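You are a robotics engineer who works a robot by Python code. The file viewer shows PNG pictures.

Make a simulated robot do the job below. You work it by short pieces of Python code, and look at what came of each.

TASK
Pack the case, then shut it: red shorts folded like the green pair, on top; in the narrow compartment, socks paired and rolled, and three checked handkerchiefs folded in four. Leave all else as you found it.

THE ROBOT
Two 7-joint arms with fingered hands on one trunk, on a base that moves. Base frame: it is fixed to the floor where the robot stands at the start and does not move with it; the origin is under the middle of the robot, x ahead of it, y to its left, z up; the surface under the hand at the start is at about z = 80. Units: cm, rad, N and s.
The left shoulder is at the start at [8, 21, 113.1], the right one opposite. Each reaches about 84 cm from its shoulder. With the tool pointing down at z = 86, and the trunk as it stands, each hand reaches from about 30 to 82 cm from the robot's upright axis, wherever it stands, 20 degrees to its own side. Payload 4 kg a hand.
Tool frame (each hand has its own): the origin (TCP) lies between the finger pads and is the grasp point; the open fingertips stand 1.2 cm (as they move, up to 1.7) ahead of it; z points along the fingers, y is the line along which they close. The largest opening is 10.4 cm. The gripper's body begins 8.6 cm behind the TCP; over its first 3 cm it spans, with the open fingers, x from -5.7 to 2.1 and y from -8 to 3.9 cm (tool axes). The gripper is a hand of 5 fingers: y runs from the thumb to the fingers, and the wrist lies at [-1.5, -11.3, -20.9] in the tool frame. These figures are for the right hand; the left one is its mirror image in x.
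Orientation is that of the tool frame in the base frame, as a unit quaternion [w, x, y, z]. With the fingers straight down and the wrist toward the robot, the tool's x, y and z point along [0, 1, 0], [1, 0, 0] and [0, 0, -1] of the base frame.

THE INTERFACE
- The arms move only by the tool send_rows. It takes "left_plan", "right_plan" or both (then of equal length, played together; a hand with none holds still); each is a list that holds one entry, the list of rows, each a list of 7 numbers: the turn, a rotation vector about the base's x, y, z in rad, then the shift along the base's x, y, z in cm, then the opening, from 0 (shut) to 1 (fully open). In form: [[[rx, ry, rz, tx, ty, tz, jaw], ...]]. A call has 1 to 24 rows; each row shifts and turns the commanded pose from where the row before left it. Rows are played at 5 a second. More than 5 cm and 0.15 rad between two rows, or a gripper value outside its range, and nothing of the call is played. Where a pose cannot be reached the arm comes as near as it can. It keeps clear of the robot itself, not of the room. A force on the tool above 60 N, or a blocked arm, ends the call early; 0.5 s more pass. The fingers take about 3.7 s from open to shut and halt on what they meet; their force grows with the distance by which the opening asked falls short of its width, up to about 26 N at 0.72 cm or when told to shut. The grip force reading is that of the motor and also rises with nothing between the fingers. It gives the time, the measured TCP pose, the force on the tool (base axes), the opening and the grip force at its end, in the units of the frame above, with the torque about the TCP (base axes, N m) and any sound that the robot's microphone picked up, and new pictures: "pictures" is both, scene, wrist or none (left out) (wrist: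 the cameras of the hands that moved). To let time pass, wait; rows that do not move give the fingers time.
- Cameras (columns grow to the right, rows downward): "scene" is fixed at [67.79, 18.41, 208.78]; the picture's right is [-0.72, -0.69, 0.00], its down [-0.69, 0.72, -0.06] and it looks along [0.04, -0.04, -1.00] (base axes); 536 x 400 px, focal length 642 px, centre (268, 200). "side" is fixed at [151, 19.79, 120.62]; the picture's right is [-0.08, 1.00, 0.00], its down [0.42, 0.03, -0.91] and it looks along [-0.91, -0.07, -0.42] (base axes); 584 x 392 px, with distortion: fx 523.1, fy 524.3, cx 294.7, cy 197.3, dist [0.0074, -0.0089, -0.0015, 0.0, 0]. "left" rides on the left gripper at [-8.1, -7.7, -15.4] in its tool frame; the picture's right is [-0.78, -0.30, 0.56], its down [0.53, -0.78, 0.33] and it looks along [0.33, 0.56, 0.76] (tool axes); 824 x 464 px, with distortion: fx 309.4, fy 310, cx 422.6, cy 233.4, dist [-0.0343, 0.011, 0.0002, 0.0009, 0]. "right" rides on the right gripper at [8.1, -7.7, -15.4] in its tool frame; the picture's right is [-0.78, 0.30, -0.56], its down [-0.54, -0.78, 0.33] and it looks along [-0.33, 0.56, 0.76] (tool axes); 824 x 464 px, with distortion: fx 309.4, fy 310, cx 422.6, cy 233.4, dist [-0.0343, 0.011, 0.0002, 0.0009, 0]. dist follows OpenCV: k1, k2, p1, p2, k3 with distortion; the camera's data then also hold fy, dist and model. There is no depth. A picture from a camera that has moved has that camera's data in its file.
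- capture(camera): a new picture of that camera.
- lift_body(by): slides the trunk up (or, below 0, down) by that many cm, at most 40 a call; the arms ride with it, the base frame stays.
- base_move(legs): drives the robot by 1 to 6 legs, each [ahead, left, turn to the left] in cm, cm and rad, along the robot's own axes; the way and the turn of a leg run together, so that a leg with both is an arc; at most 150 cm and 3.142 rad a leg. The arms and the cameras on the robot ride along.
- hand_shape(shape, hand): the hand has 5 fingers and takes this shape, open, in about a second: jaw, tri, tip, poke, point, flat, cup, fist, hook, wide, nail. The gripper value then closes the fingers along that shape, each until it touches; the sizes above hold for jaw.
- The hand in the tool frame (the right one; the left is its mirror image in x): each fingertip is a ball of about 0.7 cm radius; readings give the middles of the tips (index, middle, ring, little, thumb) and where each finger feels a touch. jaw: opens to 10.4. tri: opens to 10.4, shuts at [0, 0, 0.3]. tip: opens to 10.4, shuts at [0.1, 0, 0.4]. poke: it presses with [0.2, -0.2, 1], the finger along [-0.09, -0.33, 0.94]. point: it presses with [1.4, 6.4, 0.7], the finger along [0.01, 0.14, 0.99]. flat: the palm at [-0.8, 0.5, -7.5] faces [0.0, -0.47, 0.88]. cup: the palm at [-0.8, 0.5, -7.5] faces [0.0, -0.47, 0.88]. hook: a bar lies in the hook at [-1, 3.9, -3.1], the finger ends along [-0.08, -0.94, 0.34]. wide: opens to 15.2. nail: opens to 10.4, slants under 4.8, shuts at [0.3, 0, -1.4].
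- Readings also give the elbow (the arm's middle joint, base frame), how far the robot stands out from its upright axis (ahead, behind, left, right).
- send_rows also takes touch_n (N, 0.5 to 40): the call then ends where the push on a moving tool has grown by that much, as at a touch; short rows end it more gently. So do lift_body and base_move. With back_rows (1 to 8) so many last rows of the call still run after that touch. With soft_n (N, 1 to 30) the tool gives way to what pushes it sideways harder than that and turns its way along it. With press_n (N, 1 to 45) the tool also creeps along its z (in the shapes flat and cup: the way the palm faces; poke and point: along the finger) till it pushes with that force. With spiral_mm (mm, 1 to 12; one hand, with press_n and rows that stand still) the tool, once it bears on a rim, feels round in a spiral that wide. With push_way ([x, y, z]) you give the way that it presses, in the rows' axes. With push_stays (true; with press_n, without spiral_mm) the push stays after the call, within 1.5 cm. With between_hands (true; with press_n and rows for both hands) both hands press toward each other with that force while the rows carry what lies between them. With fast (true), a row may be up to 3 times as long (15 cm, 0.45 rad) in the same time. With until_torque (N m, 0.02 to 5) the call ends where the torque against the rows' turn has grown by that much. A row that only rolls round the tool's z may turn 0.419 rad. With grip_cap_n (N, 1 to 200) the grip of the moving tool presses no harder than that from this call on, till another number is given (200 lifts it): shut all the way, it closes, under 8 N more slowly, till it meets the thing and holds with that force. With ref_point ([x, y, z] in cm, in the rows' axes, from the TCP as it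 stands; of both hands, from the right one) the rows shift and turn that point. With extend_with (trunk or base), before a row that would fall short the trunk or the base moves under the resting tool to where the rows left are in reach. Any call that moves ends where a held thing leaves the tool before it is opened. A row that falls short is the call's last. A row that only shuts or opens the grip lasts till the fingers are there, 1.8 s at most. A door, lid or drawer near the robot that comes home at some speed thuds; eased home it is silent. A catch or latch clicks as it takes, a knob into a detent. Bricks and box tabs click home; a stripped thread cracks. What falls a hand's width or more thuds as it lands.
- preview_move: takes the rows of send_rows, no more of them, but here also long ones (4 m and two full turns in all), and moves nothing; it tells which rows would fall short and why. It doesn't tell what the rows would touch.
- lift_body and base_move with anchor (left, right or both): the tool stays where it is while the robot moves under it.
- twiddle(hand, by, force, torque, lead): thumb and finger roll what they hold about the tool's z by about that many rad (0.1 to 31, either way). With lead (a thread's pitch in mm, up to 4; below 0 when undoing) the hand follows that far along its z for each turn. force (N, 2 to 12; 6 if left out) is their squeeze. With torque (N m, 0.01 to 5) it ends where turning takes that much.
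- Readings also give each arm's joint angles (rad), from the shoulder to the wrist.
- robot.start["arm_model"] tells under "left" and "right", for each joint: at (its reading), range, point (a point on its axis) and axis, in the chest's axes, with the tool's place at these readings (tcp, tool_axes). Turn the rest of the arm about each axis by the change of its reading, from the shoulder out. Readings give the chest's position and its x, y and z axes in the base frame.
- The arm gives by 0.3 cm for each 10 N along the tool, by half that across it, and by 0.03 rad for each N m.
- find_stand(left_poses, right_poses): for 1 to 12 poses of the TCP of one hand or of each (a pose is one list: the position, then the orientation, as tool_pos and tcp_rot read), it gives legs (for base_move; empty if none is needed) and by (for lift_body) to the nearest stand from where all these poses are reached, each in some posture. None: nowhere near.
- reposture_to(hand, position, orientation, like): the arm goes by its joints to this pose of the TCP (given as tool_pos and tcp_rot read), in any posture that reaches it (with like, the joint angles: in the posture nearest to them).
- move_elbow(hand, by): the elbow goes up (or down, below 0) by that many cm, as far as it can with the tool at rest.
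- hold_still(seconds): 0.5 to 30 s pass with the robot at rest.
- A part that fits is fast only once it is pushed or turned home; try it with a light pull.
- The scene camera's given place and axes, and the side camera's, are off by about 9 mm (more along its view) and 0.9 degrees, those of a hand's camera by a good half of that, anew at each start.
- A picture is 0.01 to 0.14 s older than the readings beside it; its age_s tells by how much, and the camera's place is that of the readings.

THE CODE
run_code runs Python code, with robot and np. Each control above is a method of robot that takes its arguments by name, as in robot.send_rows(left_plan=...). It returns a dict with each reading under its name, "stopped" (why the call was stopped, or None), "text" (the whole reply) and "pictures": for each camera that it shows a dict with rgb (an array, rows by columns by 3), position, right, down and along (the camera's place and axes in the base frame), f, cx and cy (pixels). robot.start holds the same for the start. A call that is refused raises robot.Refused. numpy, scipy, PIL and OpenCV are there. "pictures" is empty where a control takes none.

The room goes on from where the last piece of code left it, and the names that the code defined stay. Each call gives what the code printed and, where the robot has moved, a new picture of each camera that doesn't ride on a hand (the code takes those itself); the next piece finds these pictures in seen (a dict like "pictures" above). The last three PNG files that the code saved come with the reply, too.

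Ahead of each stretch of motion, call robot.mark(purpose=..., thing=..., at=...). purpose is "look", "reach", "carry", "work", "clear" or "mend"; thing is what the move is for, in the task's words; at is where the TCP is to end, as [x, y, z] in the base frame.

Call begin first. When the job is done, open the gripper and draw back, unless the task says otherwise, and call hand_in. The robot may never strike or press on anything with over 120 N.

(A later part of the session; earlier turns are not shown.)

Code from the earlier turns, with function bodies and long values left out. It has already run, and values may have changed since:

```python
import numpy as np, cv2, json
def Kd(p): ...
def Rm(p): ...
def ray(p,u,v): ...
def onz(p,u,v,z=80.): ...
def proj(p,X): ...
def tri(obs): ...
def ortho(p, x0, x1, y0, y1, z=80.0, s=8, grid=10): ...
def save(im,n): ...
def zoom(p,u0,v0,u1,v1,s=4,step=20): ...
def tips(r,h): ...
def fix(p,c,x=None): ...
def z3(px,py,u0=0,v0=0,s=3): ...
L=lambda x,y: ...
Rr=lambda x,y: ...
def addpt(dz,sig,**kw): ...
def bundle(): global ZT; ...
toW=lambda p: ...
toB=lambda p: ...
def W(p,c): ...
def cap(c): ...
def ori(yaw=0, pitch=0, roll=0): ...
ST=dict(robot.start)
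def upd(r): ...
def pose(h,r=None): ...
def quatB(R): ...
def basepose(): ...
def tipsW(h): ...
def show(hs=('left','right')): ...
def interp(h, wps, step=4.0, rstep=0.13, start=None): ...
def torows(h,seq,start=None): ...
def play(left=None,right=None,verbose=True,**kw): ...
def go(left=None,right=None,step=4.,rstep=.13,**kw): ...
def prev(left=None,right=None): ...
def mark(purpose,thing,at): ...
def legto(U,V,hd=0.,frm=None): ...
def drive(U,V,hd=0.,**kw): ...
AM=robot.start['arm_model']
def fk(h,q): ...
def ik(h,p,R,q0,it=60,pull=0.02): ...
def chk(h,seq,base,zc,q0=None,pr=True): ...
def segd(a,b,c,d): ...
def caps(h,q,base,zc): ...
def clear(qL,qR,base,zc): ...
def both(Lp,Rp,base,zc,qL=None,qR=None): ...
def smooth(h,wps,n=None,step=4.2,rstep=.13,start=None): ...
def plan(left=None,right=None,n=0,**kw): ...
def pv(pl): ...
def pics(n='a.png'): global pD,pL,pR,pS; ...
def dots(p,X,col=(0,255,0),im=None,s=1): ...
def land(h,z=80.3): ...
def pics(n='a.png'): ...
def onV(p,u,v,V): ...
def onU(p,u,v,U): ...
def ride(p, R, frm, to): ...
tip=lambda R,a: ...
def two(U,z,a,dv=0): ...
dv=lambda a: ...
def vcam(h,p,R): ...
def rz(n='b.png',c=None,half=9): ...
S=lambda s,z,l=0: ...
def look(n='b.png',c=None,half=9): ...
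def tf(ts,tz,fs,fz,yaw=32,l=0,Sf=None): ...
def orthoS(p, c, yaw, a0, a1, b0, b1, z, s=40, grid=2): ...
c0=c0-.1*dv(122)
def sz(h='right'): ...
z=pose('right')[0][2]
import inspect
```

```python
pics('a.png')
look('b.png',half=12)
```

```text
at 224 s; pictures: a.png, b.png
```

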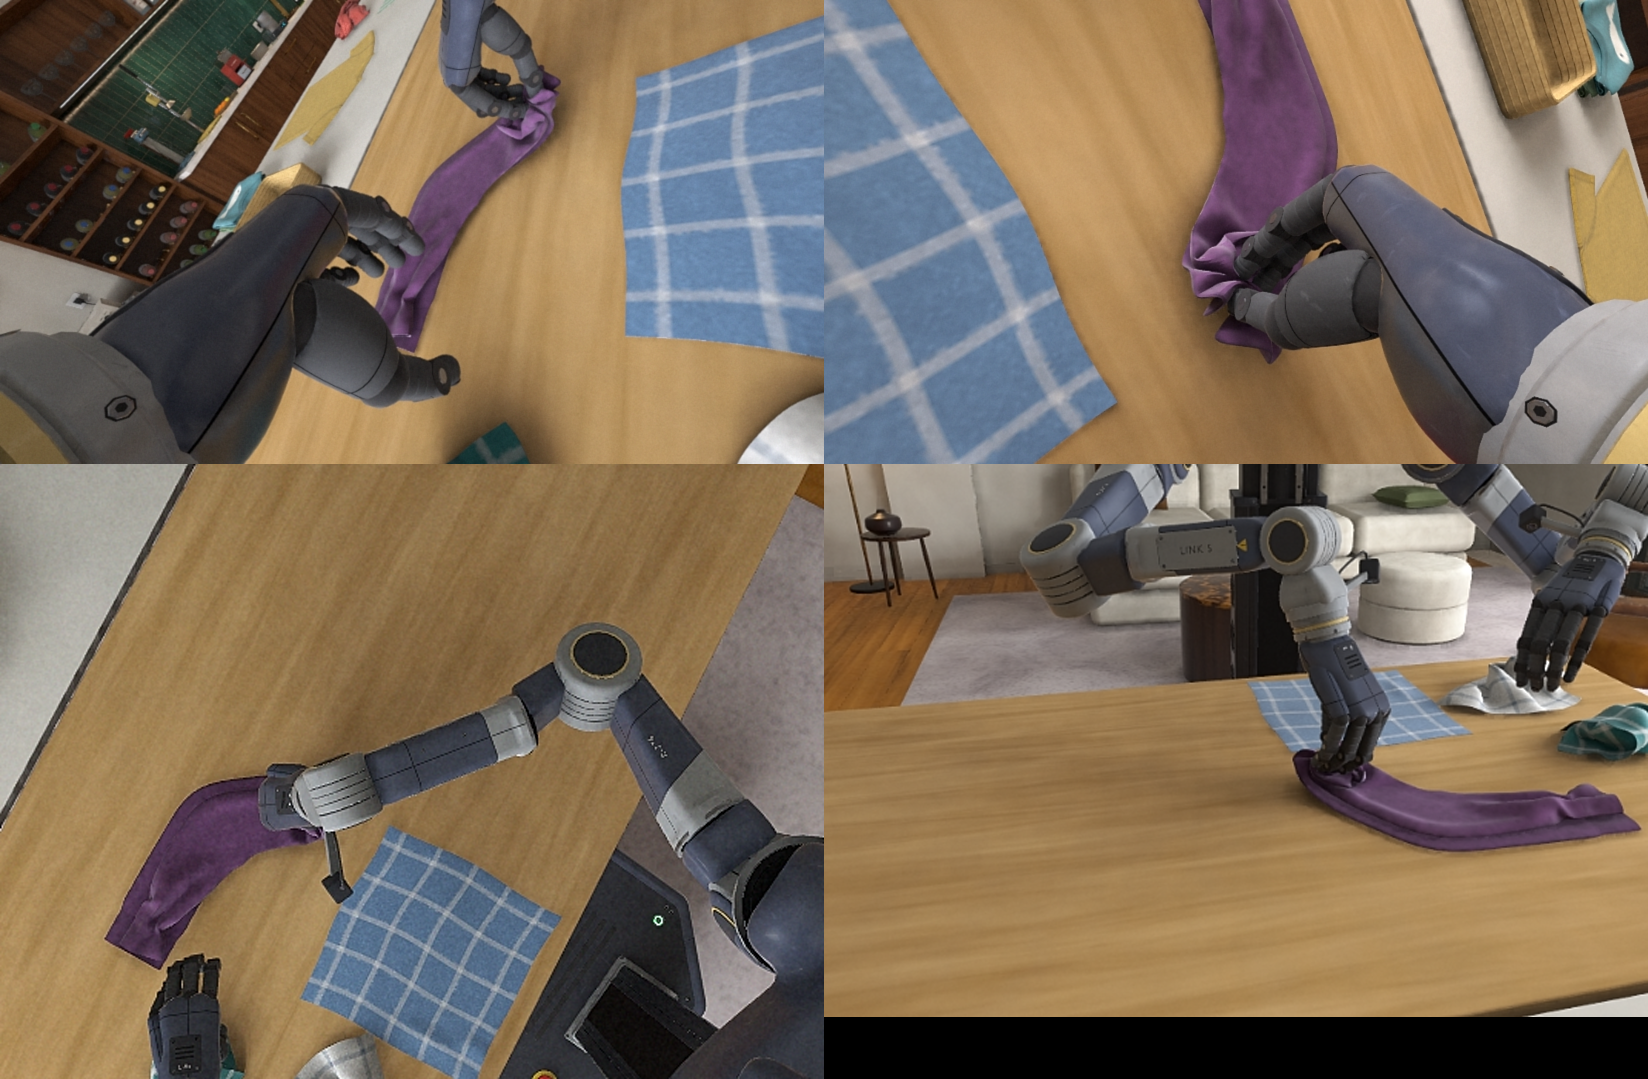

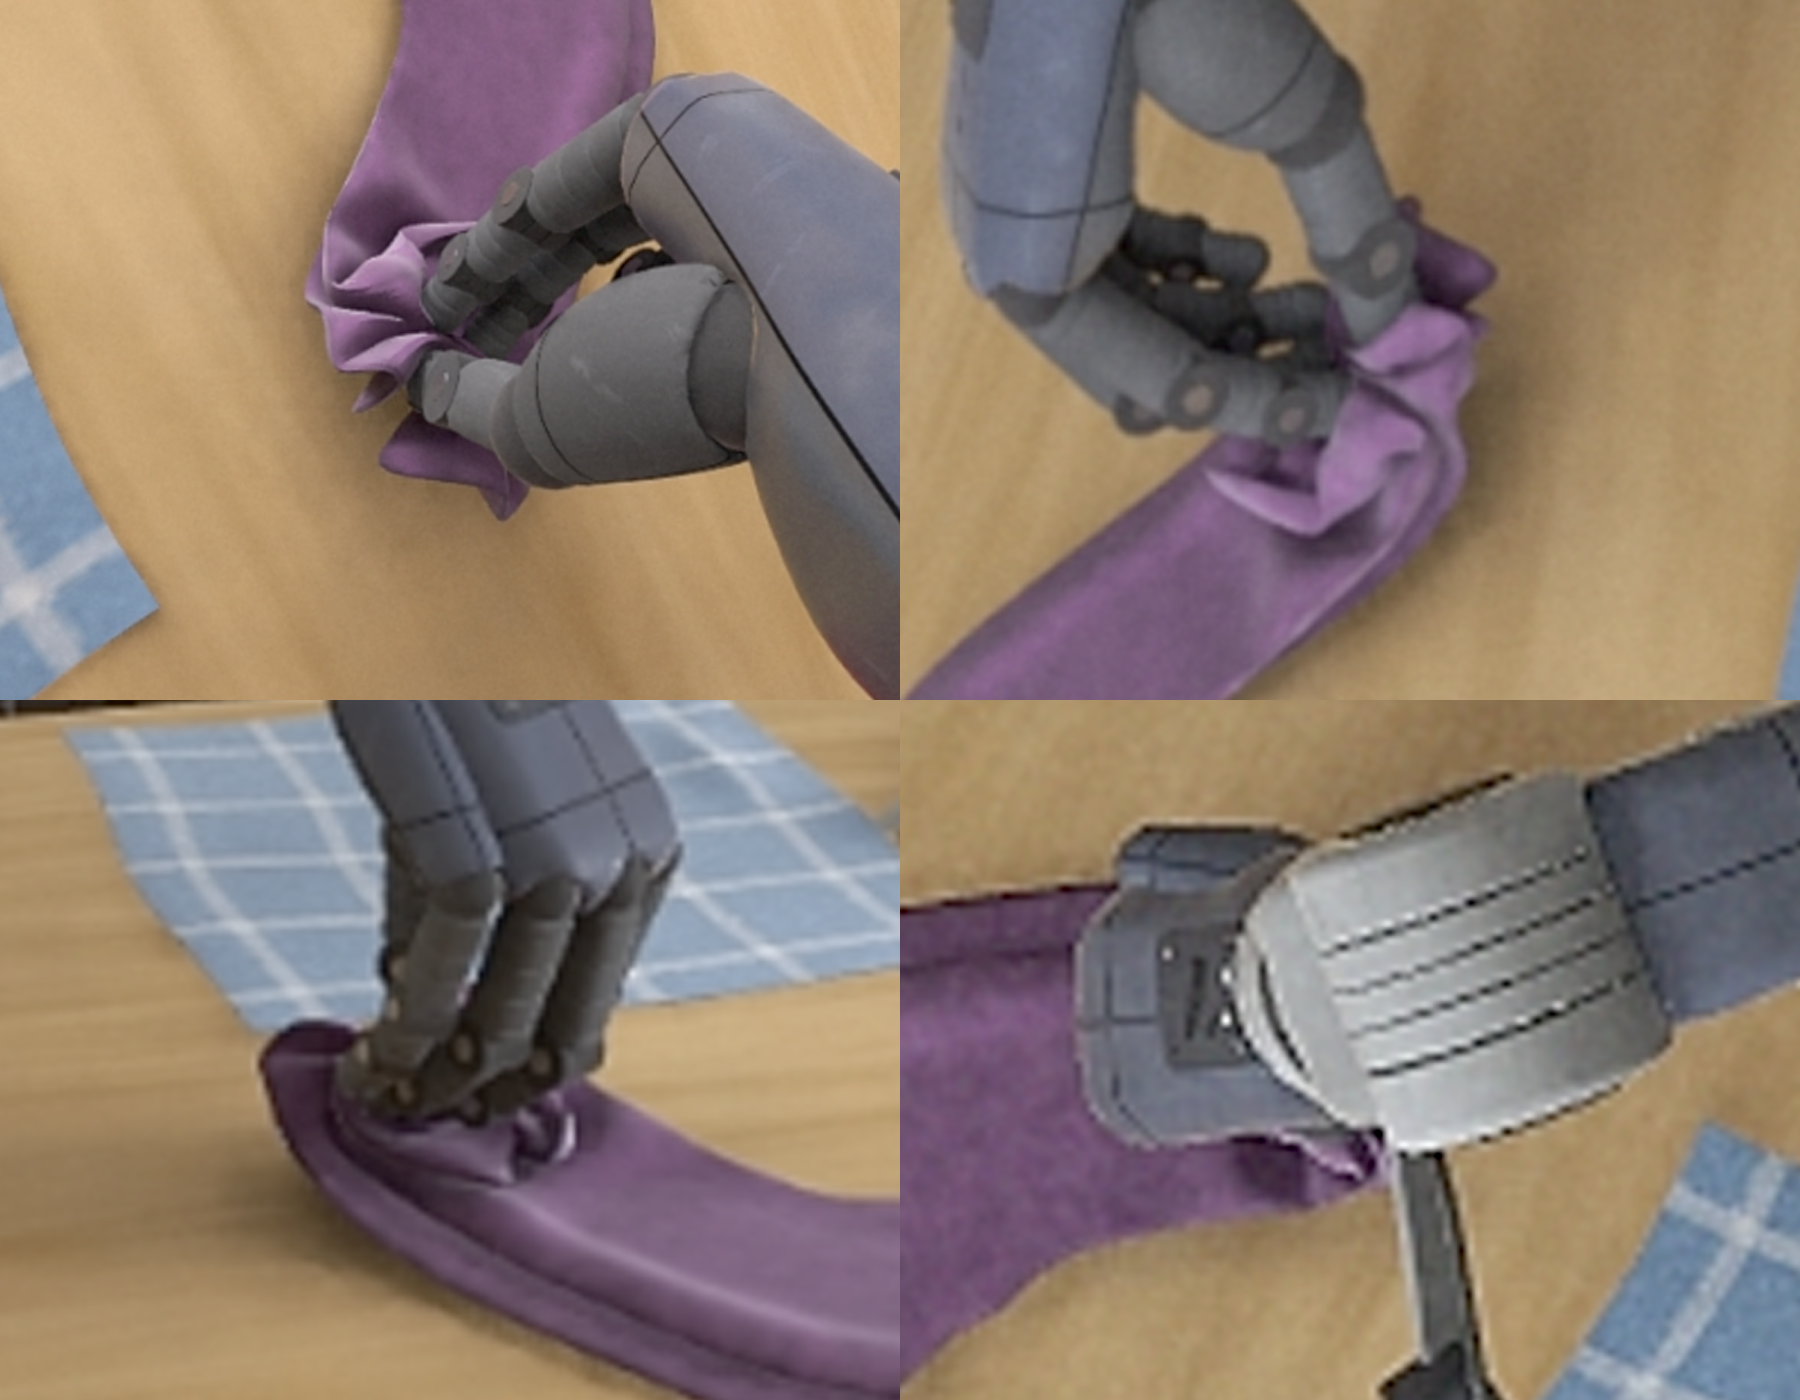

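```python
mark('work','socks',S(9,83.6))
pl=plan(right=[(S(7.7,84.6),ori(32,-36),None),(S(9.2,83.7),ori(32,-50),None)],n=7)
pv(pl)
play(**pl);sz();look('b.png',half=12)
```

```text
7 rows: every row is in reach
right fingertips at the last pose, as now bent (base frame): [[78.1, 28.3, 82.7], [79.4, 27.2, 82.8], [80.5, 25.9, 83.5], [82.4, 25.7, 84.2], [77.9, 27.1, 84.2]]
| right joints allow a turn about the tool's z of: [0.698, 0.0]
right p [83.04  3.91 83.69] y [ 0.54  0.34 -0.77] z [-0.65 -0.4  -0.64] open 0.05 grip 8.4 F [ 3.  -2.2 -1.1] elb [ 64.  -6. 108.] q [-0.41  1.43 -1.27  0.1   1.22 -1.68 -0.19]
base [29.571 10.105 -0.136] chest z 113.52 t 226.1 stopped None
[(9.4, 0.5, 82.8), (9.4, -1.1, 82.8), (9.2, -2.9, 83.5), (10.3, -4.5, 84.1), (8.4, -0.1, 84.1)]
at 226 s; pictures: scene, side, b.png
```

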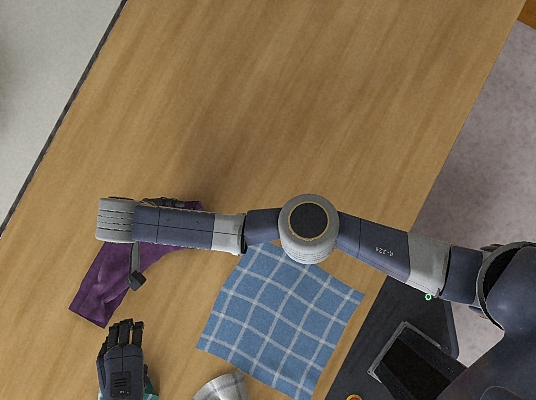

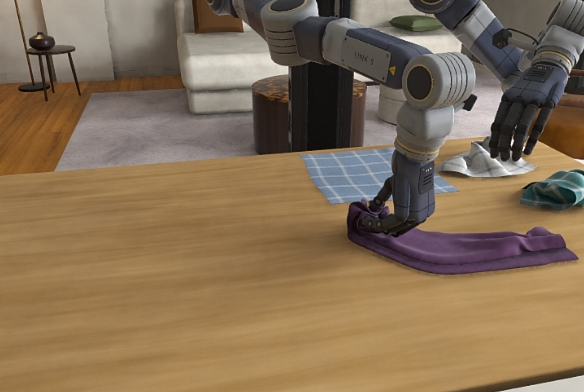

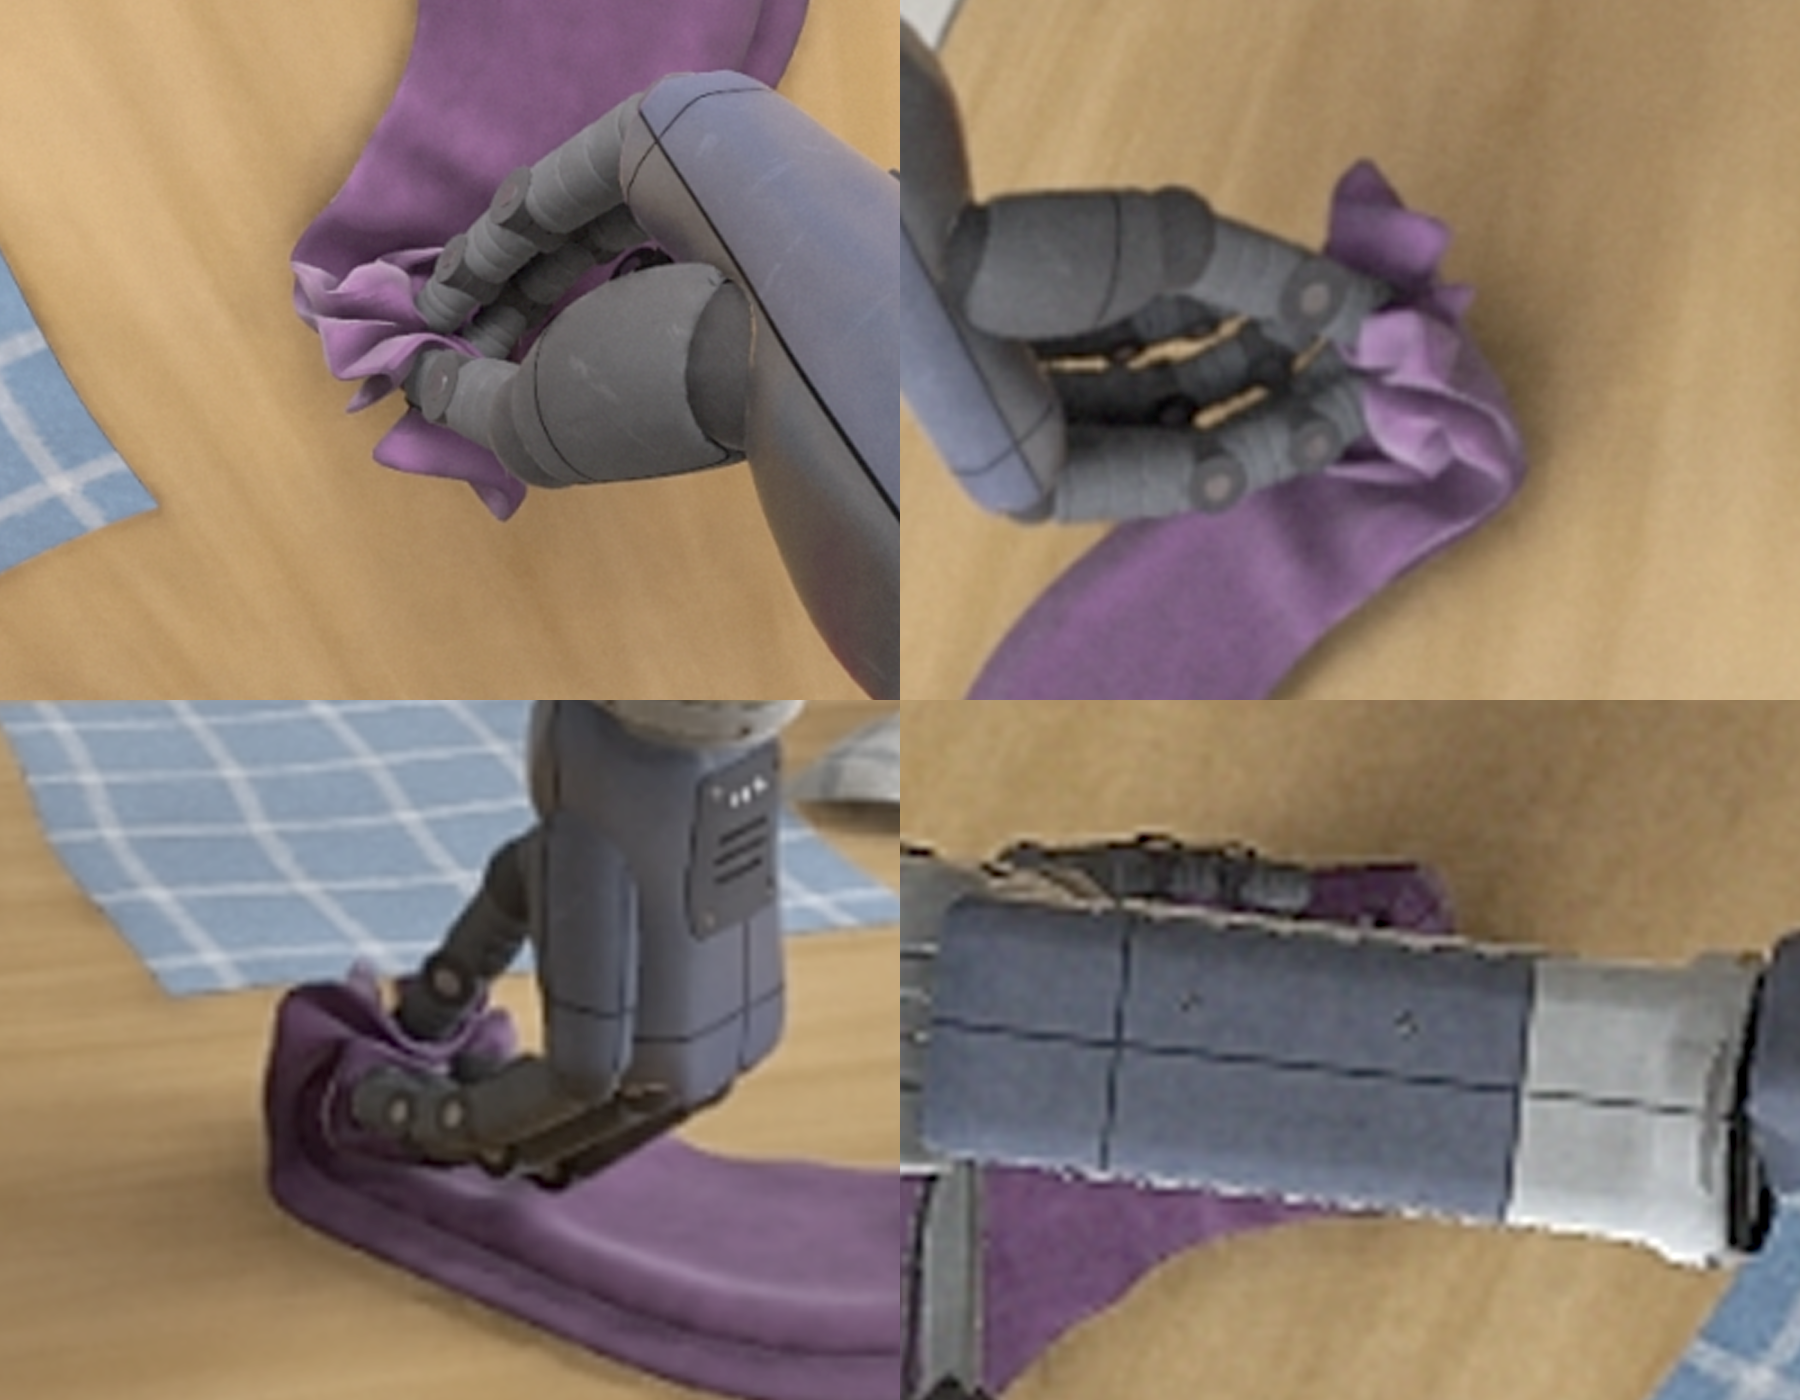

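```python
print(np.round(AM['right']['range'],2))
print({k:v for k,v in ST.items() if 'out' in k or 'stand' in k})
print(ST['text'][:1500])
poses=[(S(10,82.5),ori(32,-55)),(S(10,82),ori(32,10)),(S(15,83),ori(40,-55)),(np.array([91,9,83.]),ori(60,-55)),(np.array([91,9,82.]),ori(60,10)),(np.array([92,20,83.]),ori(85,-55)),(np.array([92,20,82.]),ori(85,10)),(S(10,80),ori(32,28)),(np.array([92,28,80.]),ori(85,28))]
for b in [(29.6,10.1,-.136),(30,10,.3),(30,5,.5),(33,0,.4),(33,8,.2),(33,8,.5),(35,-5,.5)]:
    for zc in (113.5,120):
        r=np.array([chk('right',[p],b,zc,q0=[0.3,1.18,-1.31,1.38,1.02,-1.39,0.3],pr=False)[0] for p in poses])
        print(b,zc,'err',r[:,0].round(1),'marg',r[:,2].round(2))
```

```text
[[-1.87  1.87]
 [-1.15  2.16]
 [-2.57  2.57]
 [ 0.03  2.57]
 [-2.86  2.86]
 [-2.01  2.01]
 [-3.    3.  ]]
{'stands out': [67.0, 27.0, 50.0, 29.0], "right joints allow a turn about the tool's z of": [0.698, 0.0], "left joints allow a turn about the tool's z of": [2.793, -2.967]}
t: 226.1
left_tool_pos: [68.82, 48.9, 91.07]
left_tcp_rot: [0.08, 0.896, 0.435, 0.039]
left_wrist_force: [0.0, 1.0, 0.6]
left_moment: [-0.17, 0.08, -0.2]
left_opening: 6.55
left_grip_force: 0.1
left_shape: jaw
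left_fingertips: [[-0.65, 3.89, 0.33], [1.15, 3.93, 0.43], [2.83, 3.96, -0.03], [4.1, 3.71, -1.22], [0.1, -4.02, 0.28]]
left_joint angles: [1.239, 0.895, -1.115, 1.826, 1.347, -1.361, -0.503]
left_elbow: [32.5, 63.1, 93.6]
right_tool_pos: [78.4, 27.65, 83.69]
right_tcp_rot: [-0.151, 0.319, 0.848, -0.395]
right_wrist_force: [3.5, -1.2, -1.1]
right_moment: [0.37, 0.72, -0.03]
right_opening: 0.05
right_grip_force: 8.4
right_shape: jaw
right_fingertips: [[0.52, 0.83, 0.4], [-1.06, 0.83, 0.43], [-2.8, 0.17, 0.12], [-4.39, 0.36, -1.14], [0.01, -0.79, 0.34]]
right_joint angles: [-0.412, 1.429, -1.274, 0.099, 1.223, -1.681, -0.187]
right_elbow: [62.7, 13.1, 108.2]
right joints allow a turn about the tool's z of: [0.698, 0.0]
trunk travel left (down, up): [-50.5, 33.5]
robot x, y, heading: [25.41, 18.19, 0.156]
stands out: [67.0, 27.0, 50.0, 29.0]
chest position: [25.84, 18.52, 113.52]
chest axes: [[0.988, 0.1542, -0.0029], [-0.1542, 0.988, -0.0011], [0.0027, 0.0016, 1.0]]
(29.6, 10.1, -0.136) 113.5 err [1.5 0.  3.4 4.3 0.  5.9 0.7 0.  2. ] marg [0.02 1.02 0.02 0.02 0.85 0.02 0.02 0.97 0.02]
(29.6, 10.1, -0.136) 120 err [1.9 0.  3.8 4.7 0.  6.4 1.5 0.  3.3] marg [0.02 1.13 0.02 0.02 0.71 0.02 0.02 1.09 0.02]
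(30, 10, 0.3) 113.5 err [0.  0.  0.  0.2 0.  1.8 0.  0.  0. ] marg [0.3  0.58 0.25 0.02 0.97 0.02 0.86 0.31 0.71]
(30, 10, 0.3) 120 err [0.  0.  0.  0.7 0.  2.3 0.  0.  0. ] marg [0.36 0.47 0.18 0.02 0.98 0.02 0.76 0.26 0.46]
(30, 5, 0.5) 113.5 err [0.  0.  0.  0.  0.  1.3 0.  0.  0. ] marg [0.32 0.36 0.26 0.27 0.75 0.02 0.9  0.29 0.87]
(30, 5, 0.5) 120 err [0.  0.  0.  0.  0.  1.8 0.  0.  0. ] marg [0.38 0.37 0.34 0.11 0.74 0.02 0.93 0.24 0.66]
(33, 0, 0.4) 113.5 err [0.  0.  0.  0.2 0.  2.7 0.  0.  0. ] marg [0.31 0.57 0.25 0.02 1.01 0.02 0.98 0.45 0.77]
(33, 0, 0.4) 120 err [0.  0.  0.  0.8 0.  3.1 0.  0.  0. ] marg [0.37 0.61 0.26 0.02 1.01 0.02 0.86 0.32 0.54]
(33, 8, 0.2) 113.5 err [0.  0.  0.  0.4 0.  2.3 0.  0.  0. ] marg [0.3  0.62 0.24 0.02 1.02 0.02 0.9  0.46 0.7 ]
(33, 8, 0.2) 120 err [0.  0.  0.  0.9 0.  2.8 0.  0.  0. ] marg [0.36 0.65 0.13 0.02 1.12 0.02 0.77 0.43 0.46]
(33, 8, 0.5) 113.5 err [0. 0. 0. 0. 0. 0. 0. 0. 0.] marg [0.36 0.29 0.31 0.29 0.59 0.27 0.88 0.18 1.08]
(33, 8, 0.5) 120 err [0.  0.  0.  0.  0.  0.1 0.  0.  0. ] marg [0.41 0.32 0.37 0.36 0.55 0.02 0.96 0.08 0.9 ]
(35, -5, 0.5) 113.5 err [0.  0.  0.  0.  0.  2.8 0.  0.  0. ] marg [0.33 0.52 0.26 0.09 0.94 0.02 1.03 0.4  0.85]
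(35, -5, 0.5) 120 err [0.  0.  0.  0.4 0.  3.2 0.  0.  0. ] marg [0.39 0.64 0.34 0.02 0.95 0.02 0.95 0.28 0.63]
at 226 s; pictures: none, as the robot has not moved
```

```python
b=(31,8,.38)
print(both(pose('left'),pose('right'),b,113.5)[0])
mark('work','socks',S(11.5,83.2))
drive(*b,anchor='both');sz()
look('b.png',half=12)
```

```text
[  0.     0.81  99.33   0.     0.37 110.11   7.75]
left p [79.96 26.89 91.01] y [ 0.56 -0.81  0.17] z [ 0.1  -0.14 -0.99] open 6.55 grip 0.0 F [ 0.5 -0.2  1.5] elb [47. 51. 98.] q [ 0.47  1.09 -1.1   1.42  1.45 -1.22 -0.61]
right p [82.95  3.75 83.72] y [ 0.55  0.34 -0.77] z [-0.65 -0.4  -0.64] open 0.05 grip 7.5 F [ 2.3  1.1 -1.8] elb [ 73. -17. 102.] q [ 0.61  1.21 -1.3   1.17  1.21 -1.87  0.32]
base [30.965  7.901  0.378] chest z 113.57 t 231.0 stopped None
[(9.3, 0.4, 82.8), (9.2, -1.2, 82.8), (9.0, -3.0, 83.5), (10.1, -4.5, 84.2), (8.3, -0.1, 84.1)]
at 231 s; pictures: scene, side, b.png
```

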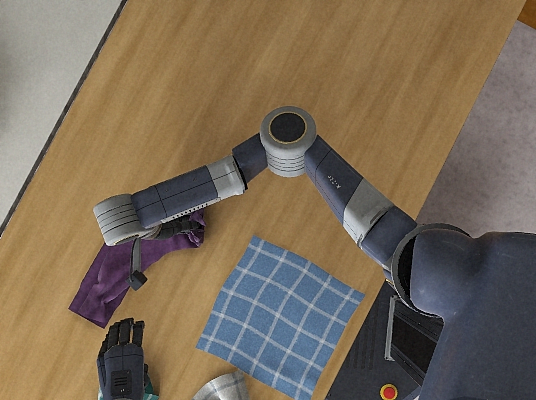

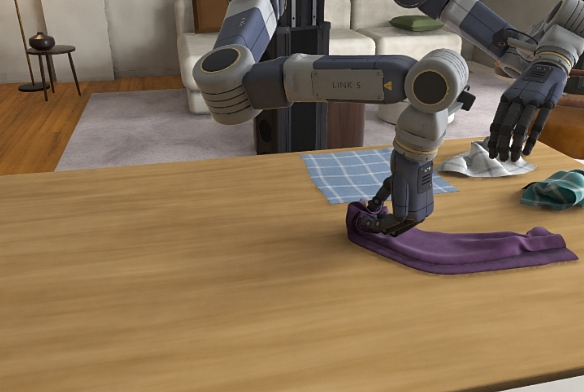

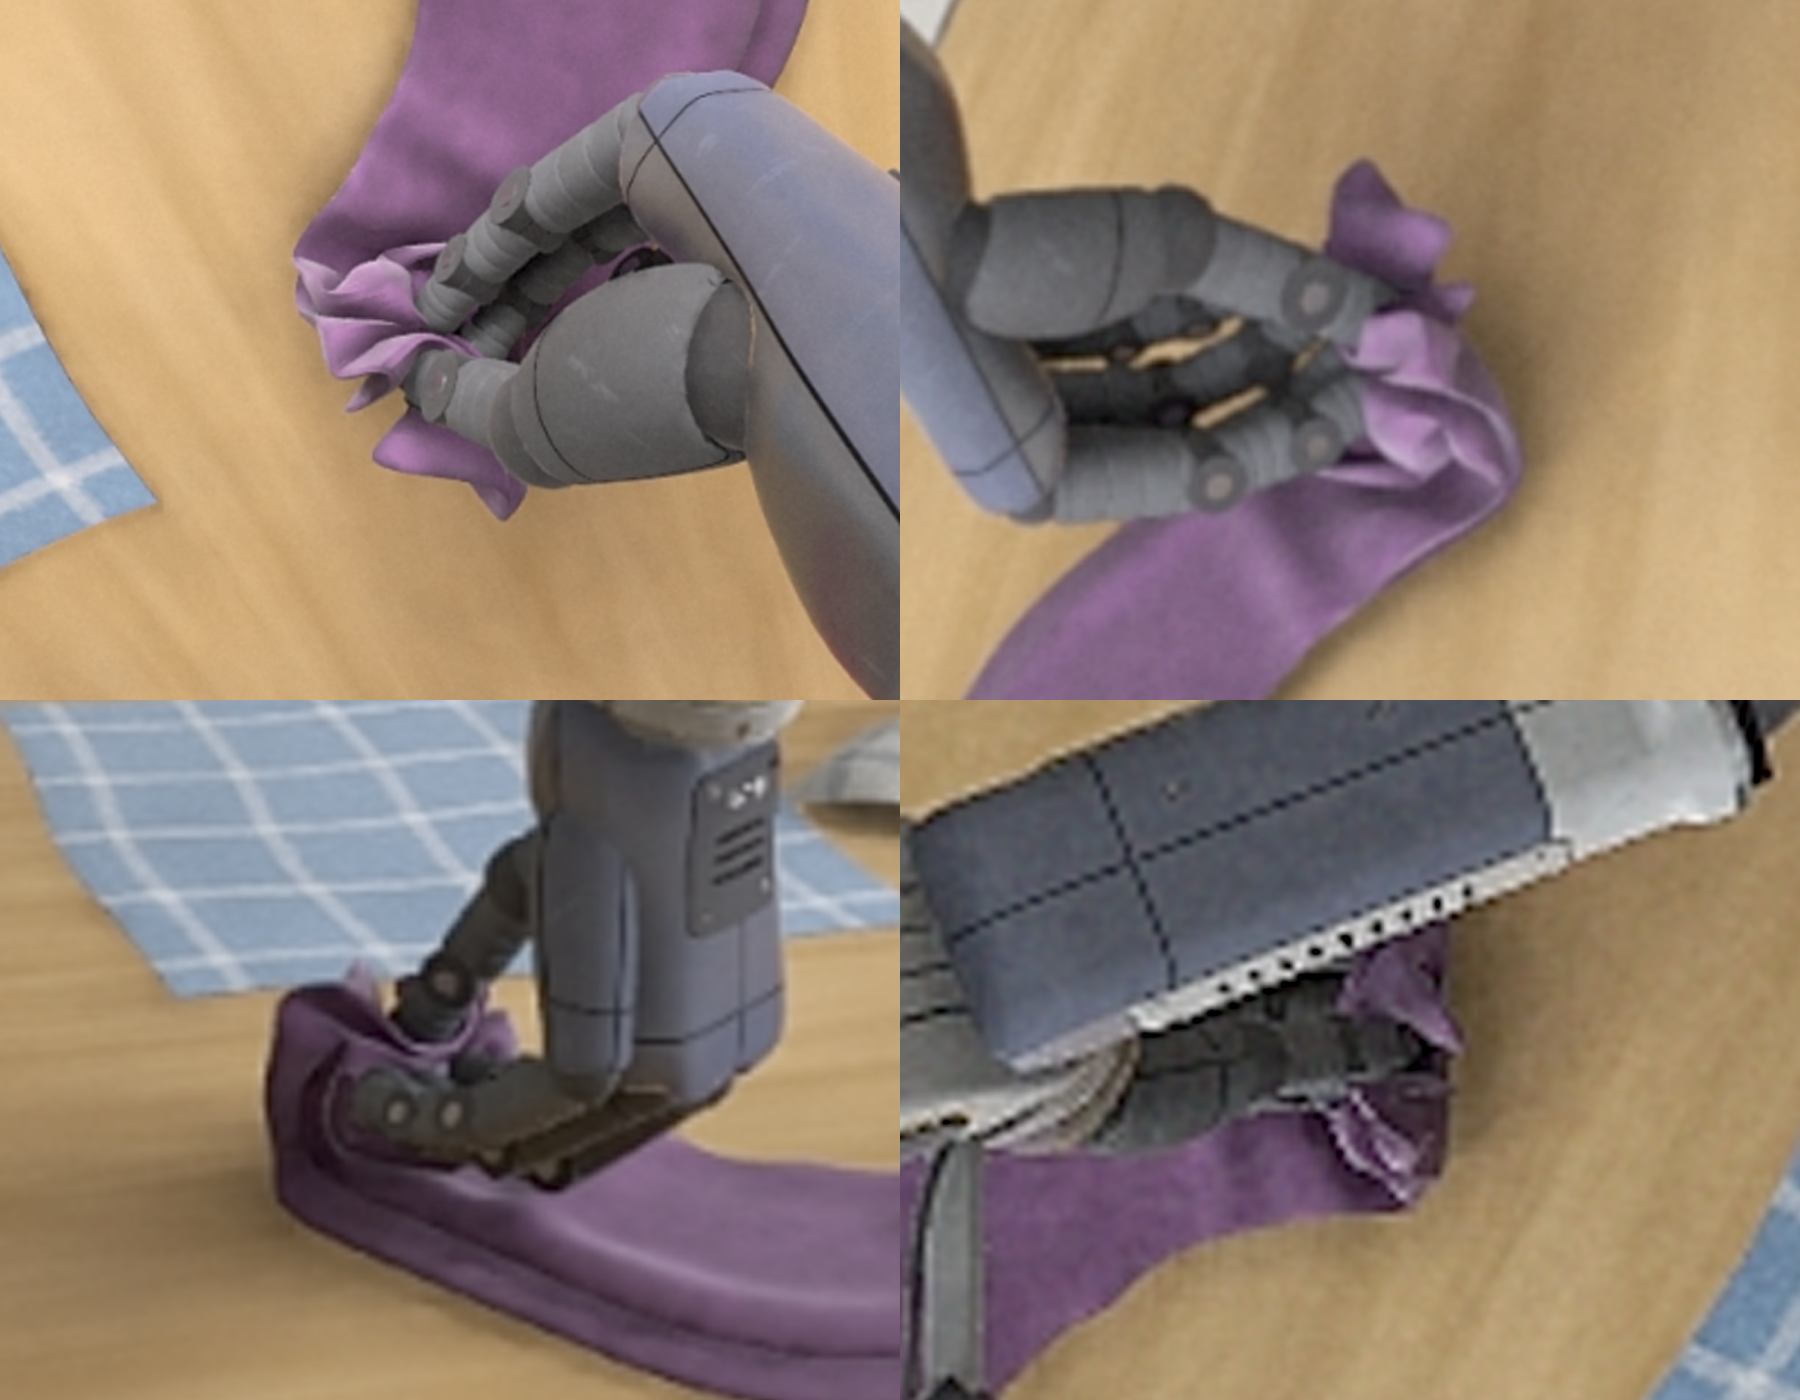

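```python
seq=interp('right',[(S(11.3,83.2),ori(32,-48),None,4)])
seq+=interp('right',[(*tf(10.7,83.3,12.9,82.2),3),(*tf(10.9,82.6,15.2,82.4),4)],start=seq[-1])
pv({'right':seq})
play(right=seq);sz();look('b.png',half=12)
```

```text
12 rows: every row is in reach
right fingertips at the last pose, as now bent (base frame): [[80.9, 31.8, 82.4], [82.1, 30.6, 82.4], [83.0, 29.0, 82.7], [84.3, 28.2, 84.0], [80.3, 30.1, 82.6]]
| right joints allow a turn about the tool's z of: [1.222, -3.316]
right p [86.28  6.05 82.85] y [ 0.85  0.53 -0.02] z [-0.02 -0.01 -1.  ] open 3.17 grip 0.1 F [ 0.5  0.6 -2.1] elb [ 63. -27.  96.] q [ 1.11  0.98 -1.48  1.83  0.74 -1.22  0.46]
base [30.965  7.901  0.376] chest z 113.56 t 234.0 stopped None
[(15.2, 0.6, 82.4), (15.2, -1.1, 82.4), (15.2, -2.8, 82.8), (15.5, -4.3, 83.9), (10.6, 0.0, 82.6)]
at 234 s; pictures: scene, side, b.png
```

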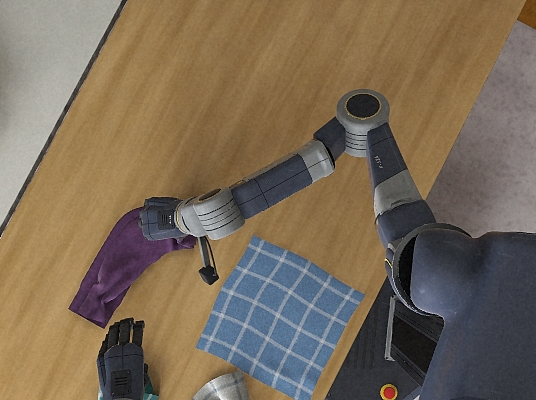

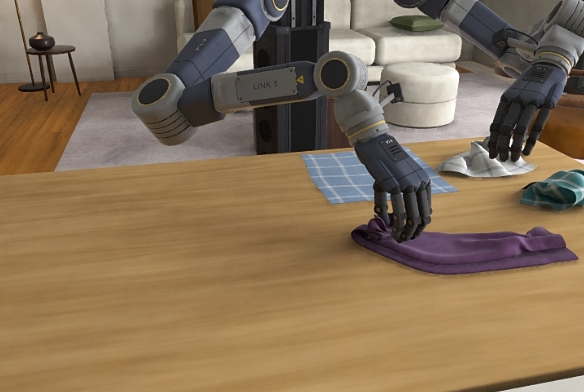

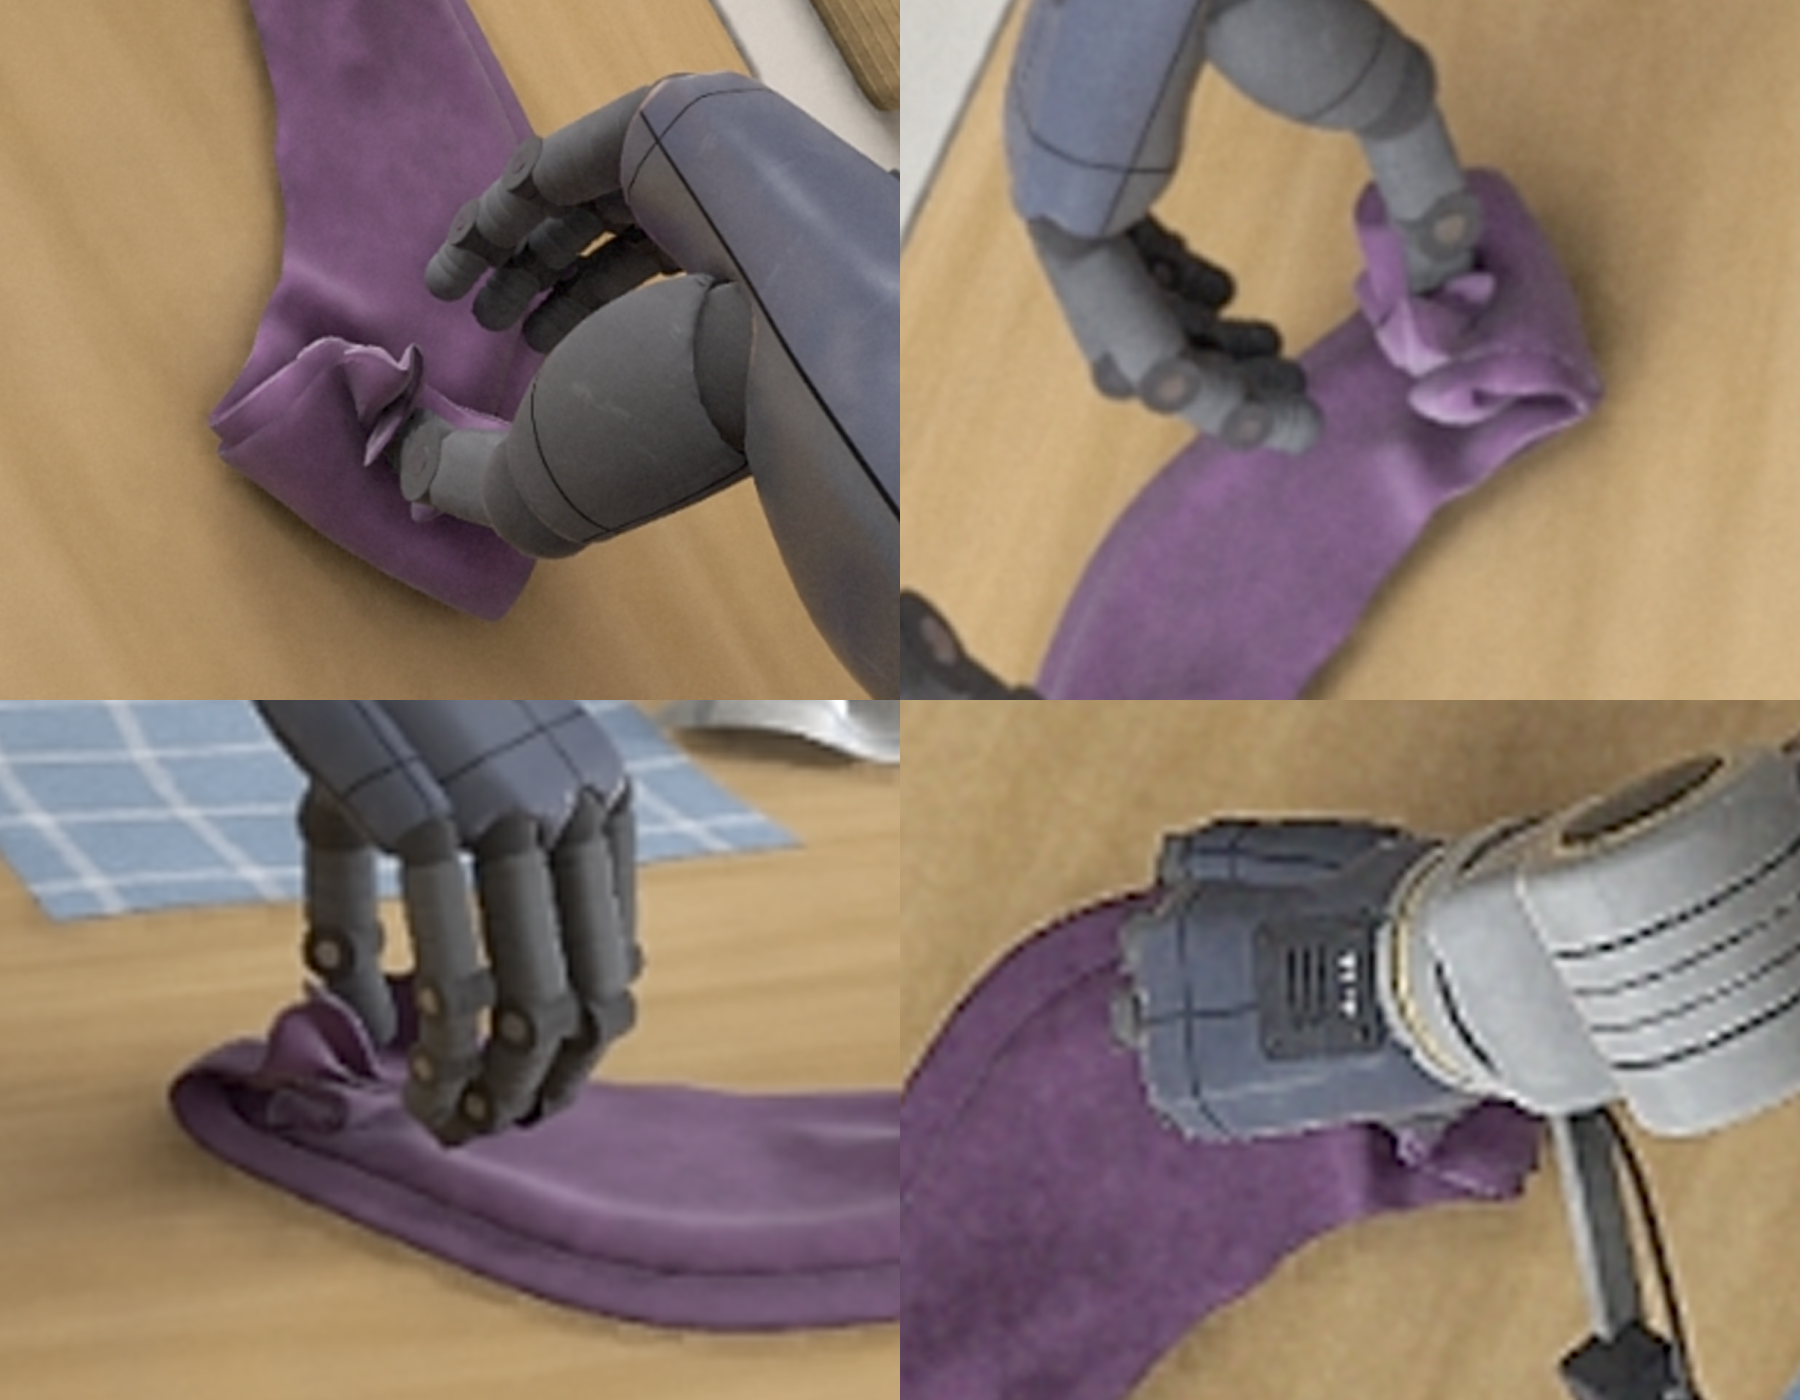

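```python
def so(z=81.5,a0=2,a1=24,b0=-9,b1=9,n='b.png',c=None,yaw=32,s=36):
    c=c0 if c is None else c
    save(np.hstack([orthoS(p,c,yaw,a0,a1,b0,b1,z,s) for p in (pR,pL,pS)]),n)
so(81.5)
```

```text
at 234 s; pictures: b.png
```

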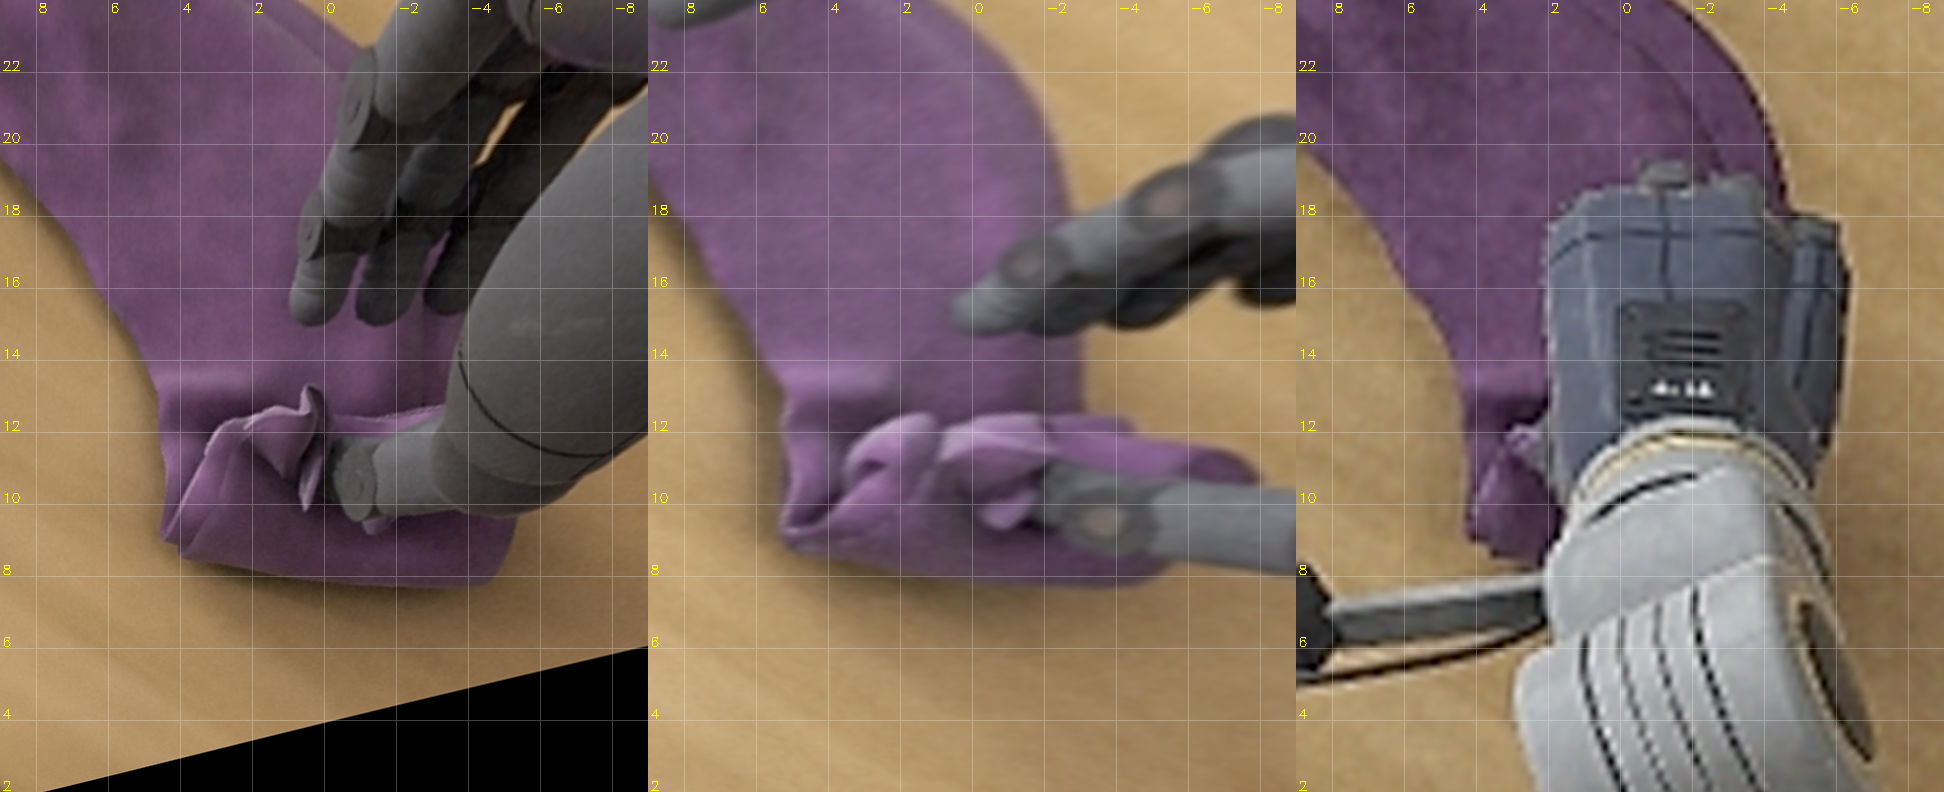

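```python
seq=interp('right',[(*tf(11.7,83.15,16.2,82.8),2),(*tf(13.4,82.8,17.3,82.8),3)])
play(right=seq);sz();look('b.png',half=12)
```

```text
| right joints allow a turn about the tool's z of: [2.443, -3.142]
right p [88.18  7.36 83.15] y [0.85 0.53 0.03] z [ 0.03  0.01 -1.  ] open 2.23 grip 0.1 F [-0.  -0.8 -1.7] elb [ 64. -26.  96.] q [ 1.06  0.97 -1.45  1.78  0.7  -1.18  0.47]
base [30.965  7.901  0.376] chest z 113.56 t 236.2 stopped None
[(17.4, 0.7, 82.8), (17.3, -1.0, 82.9), (17.3, -2.7, 83.1), (17.5, -4.2, 84.4), (13.4, 0.2, 82.8)]
at 236 s; pictures: scene, side, b.png
```

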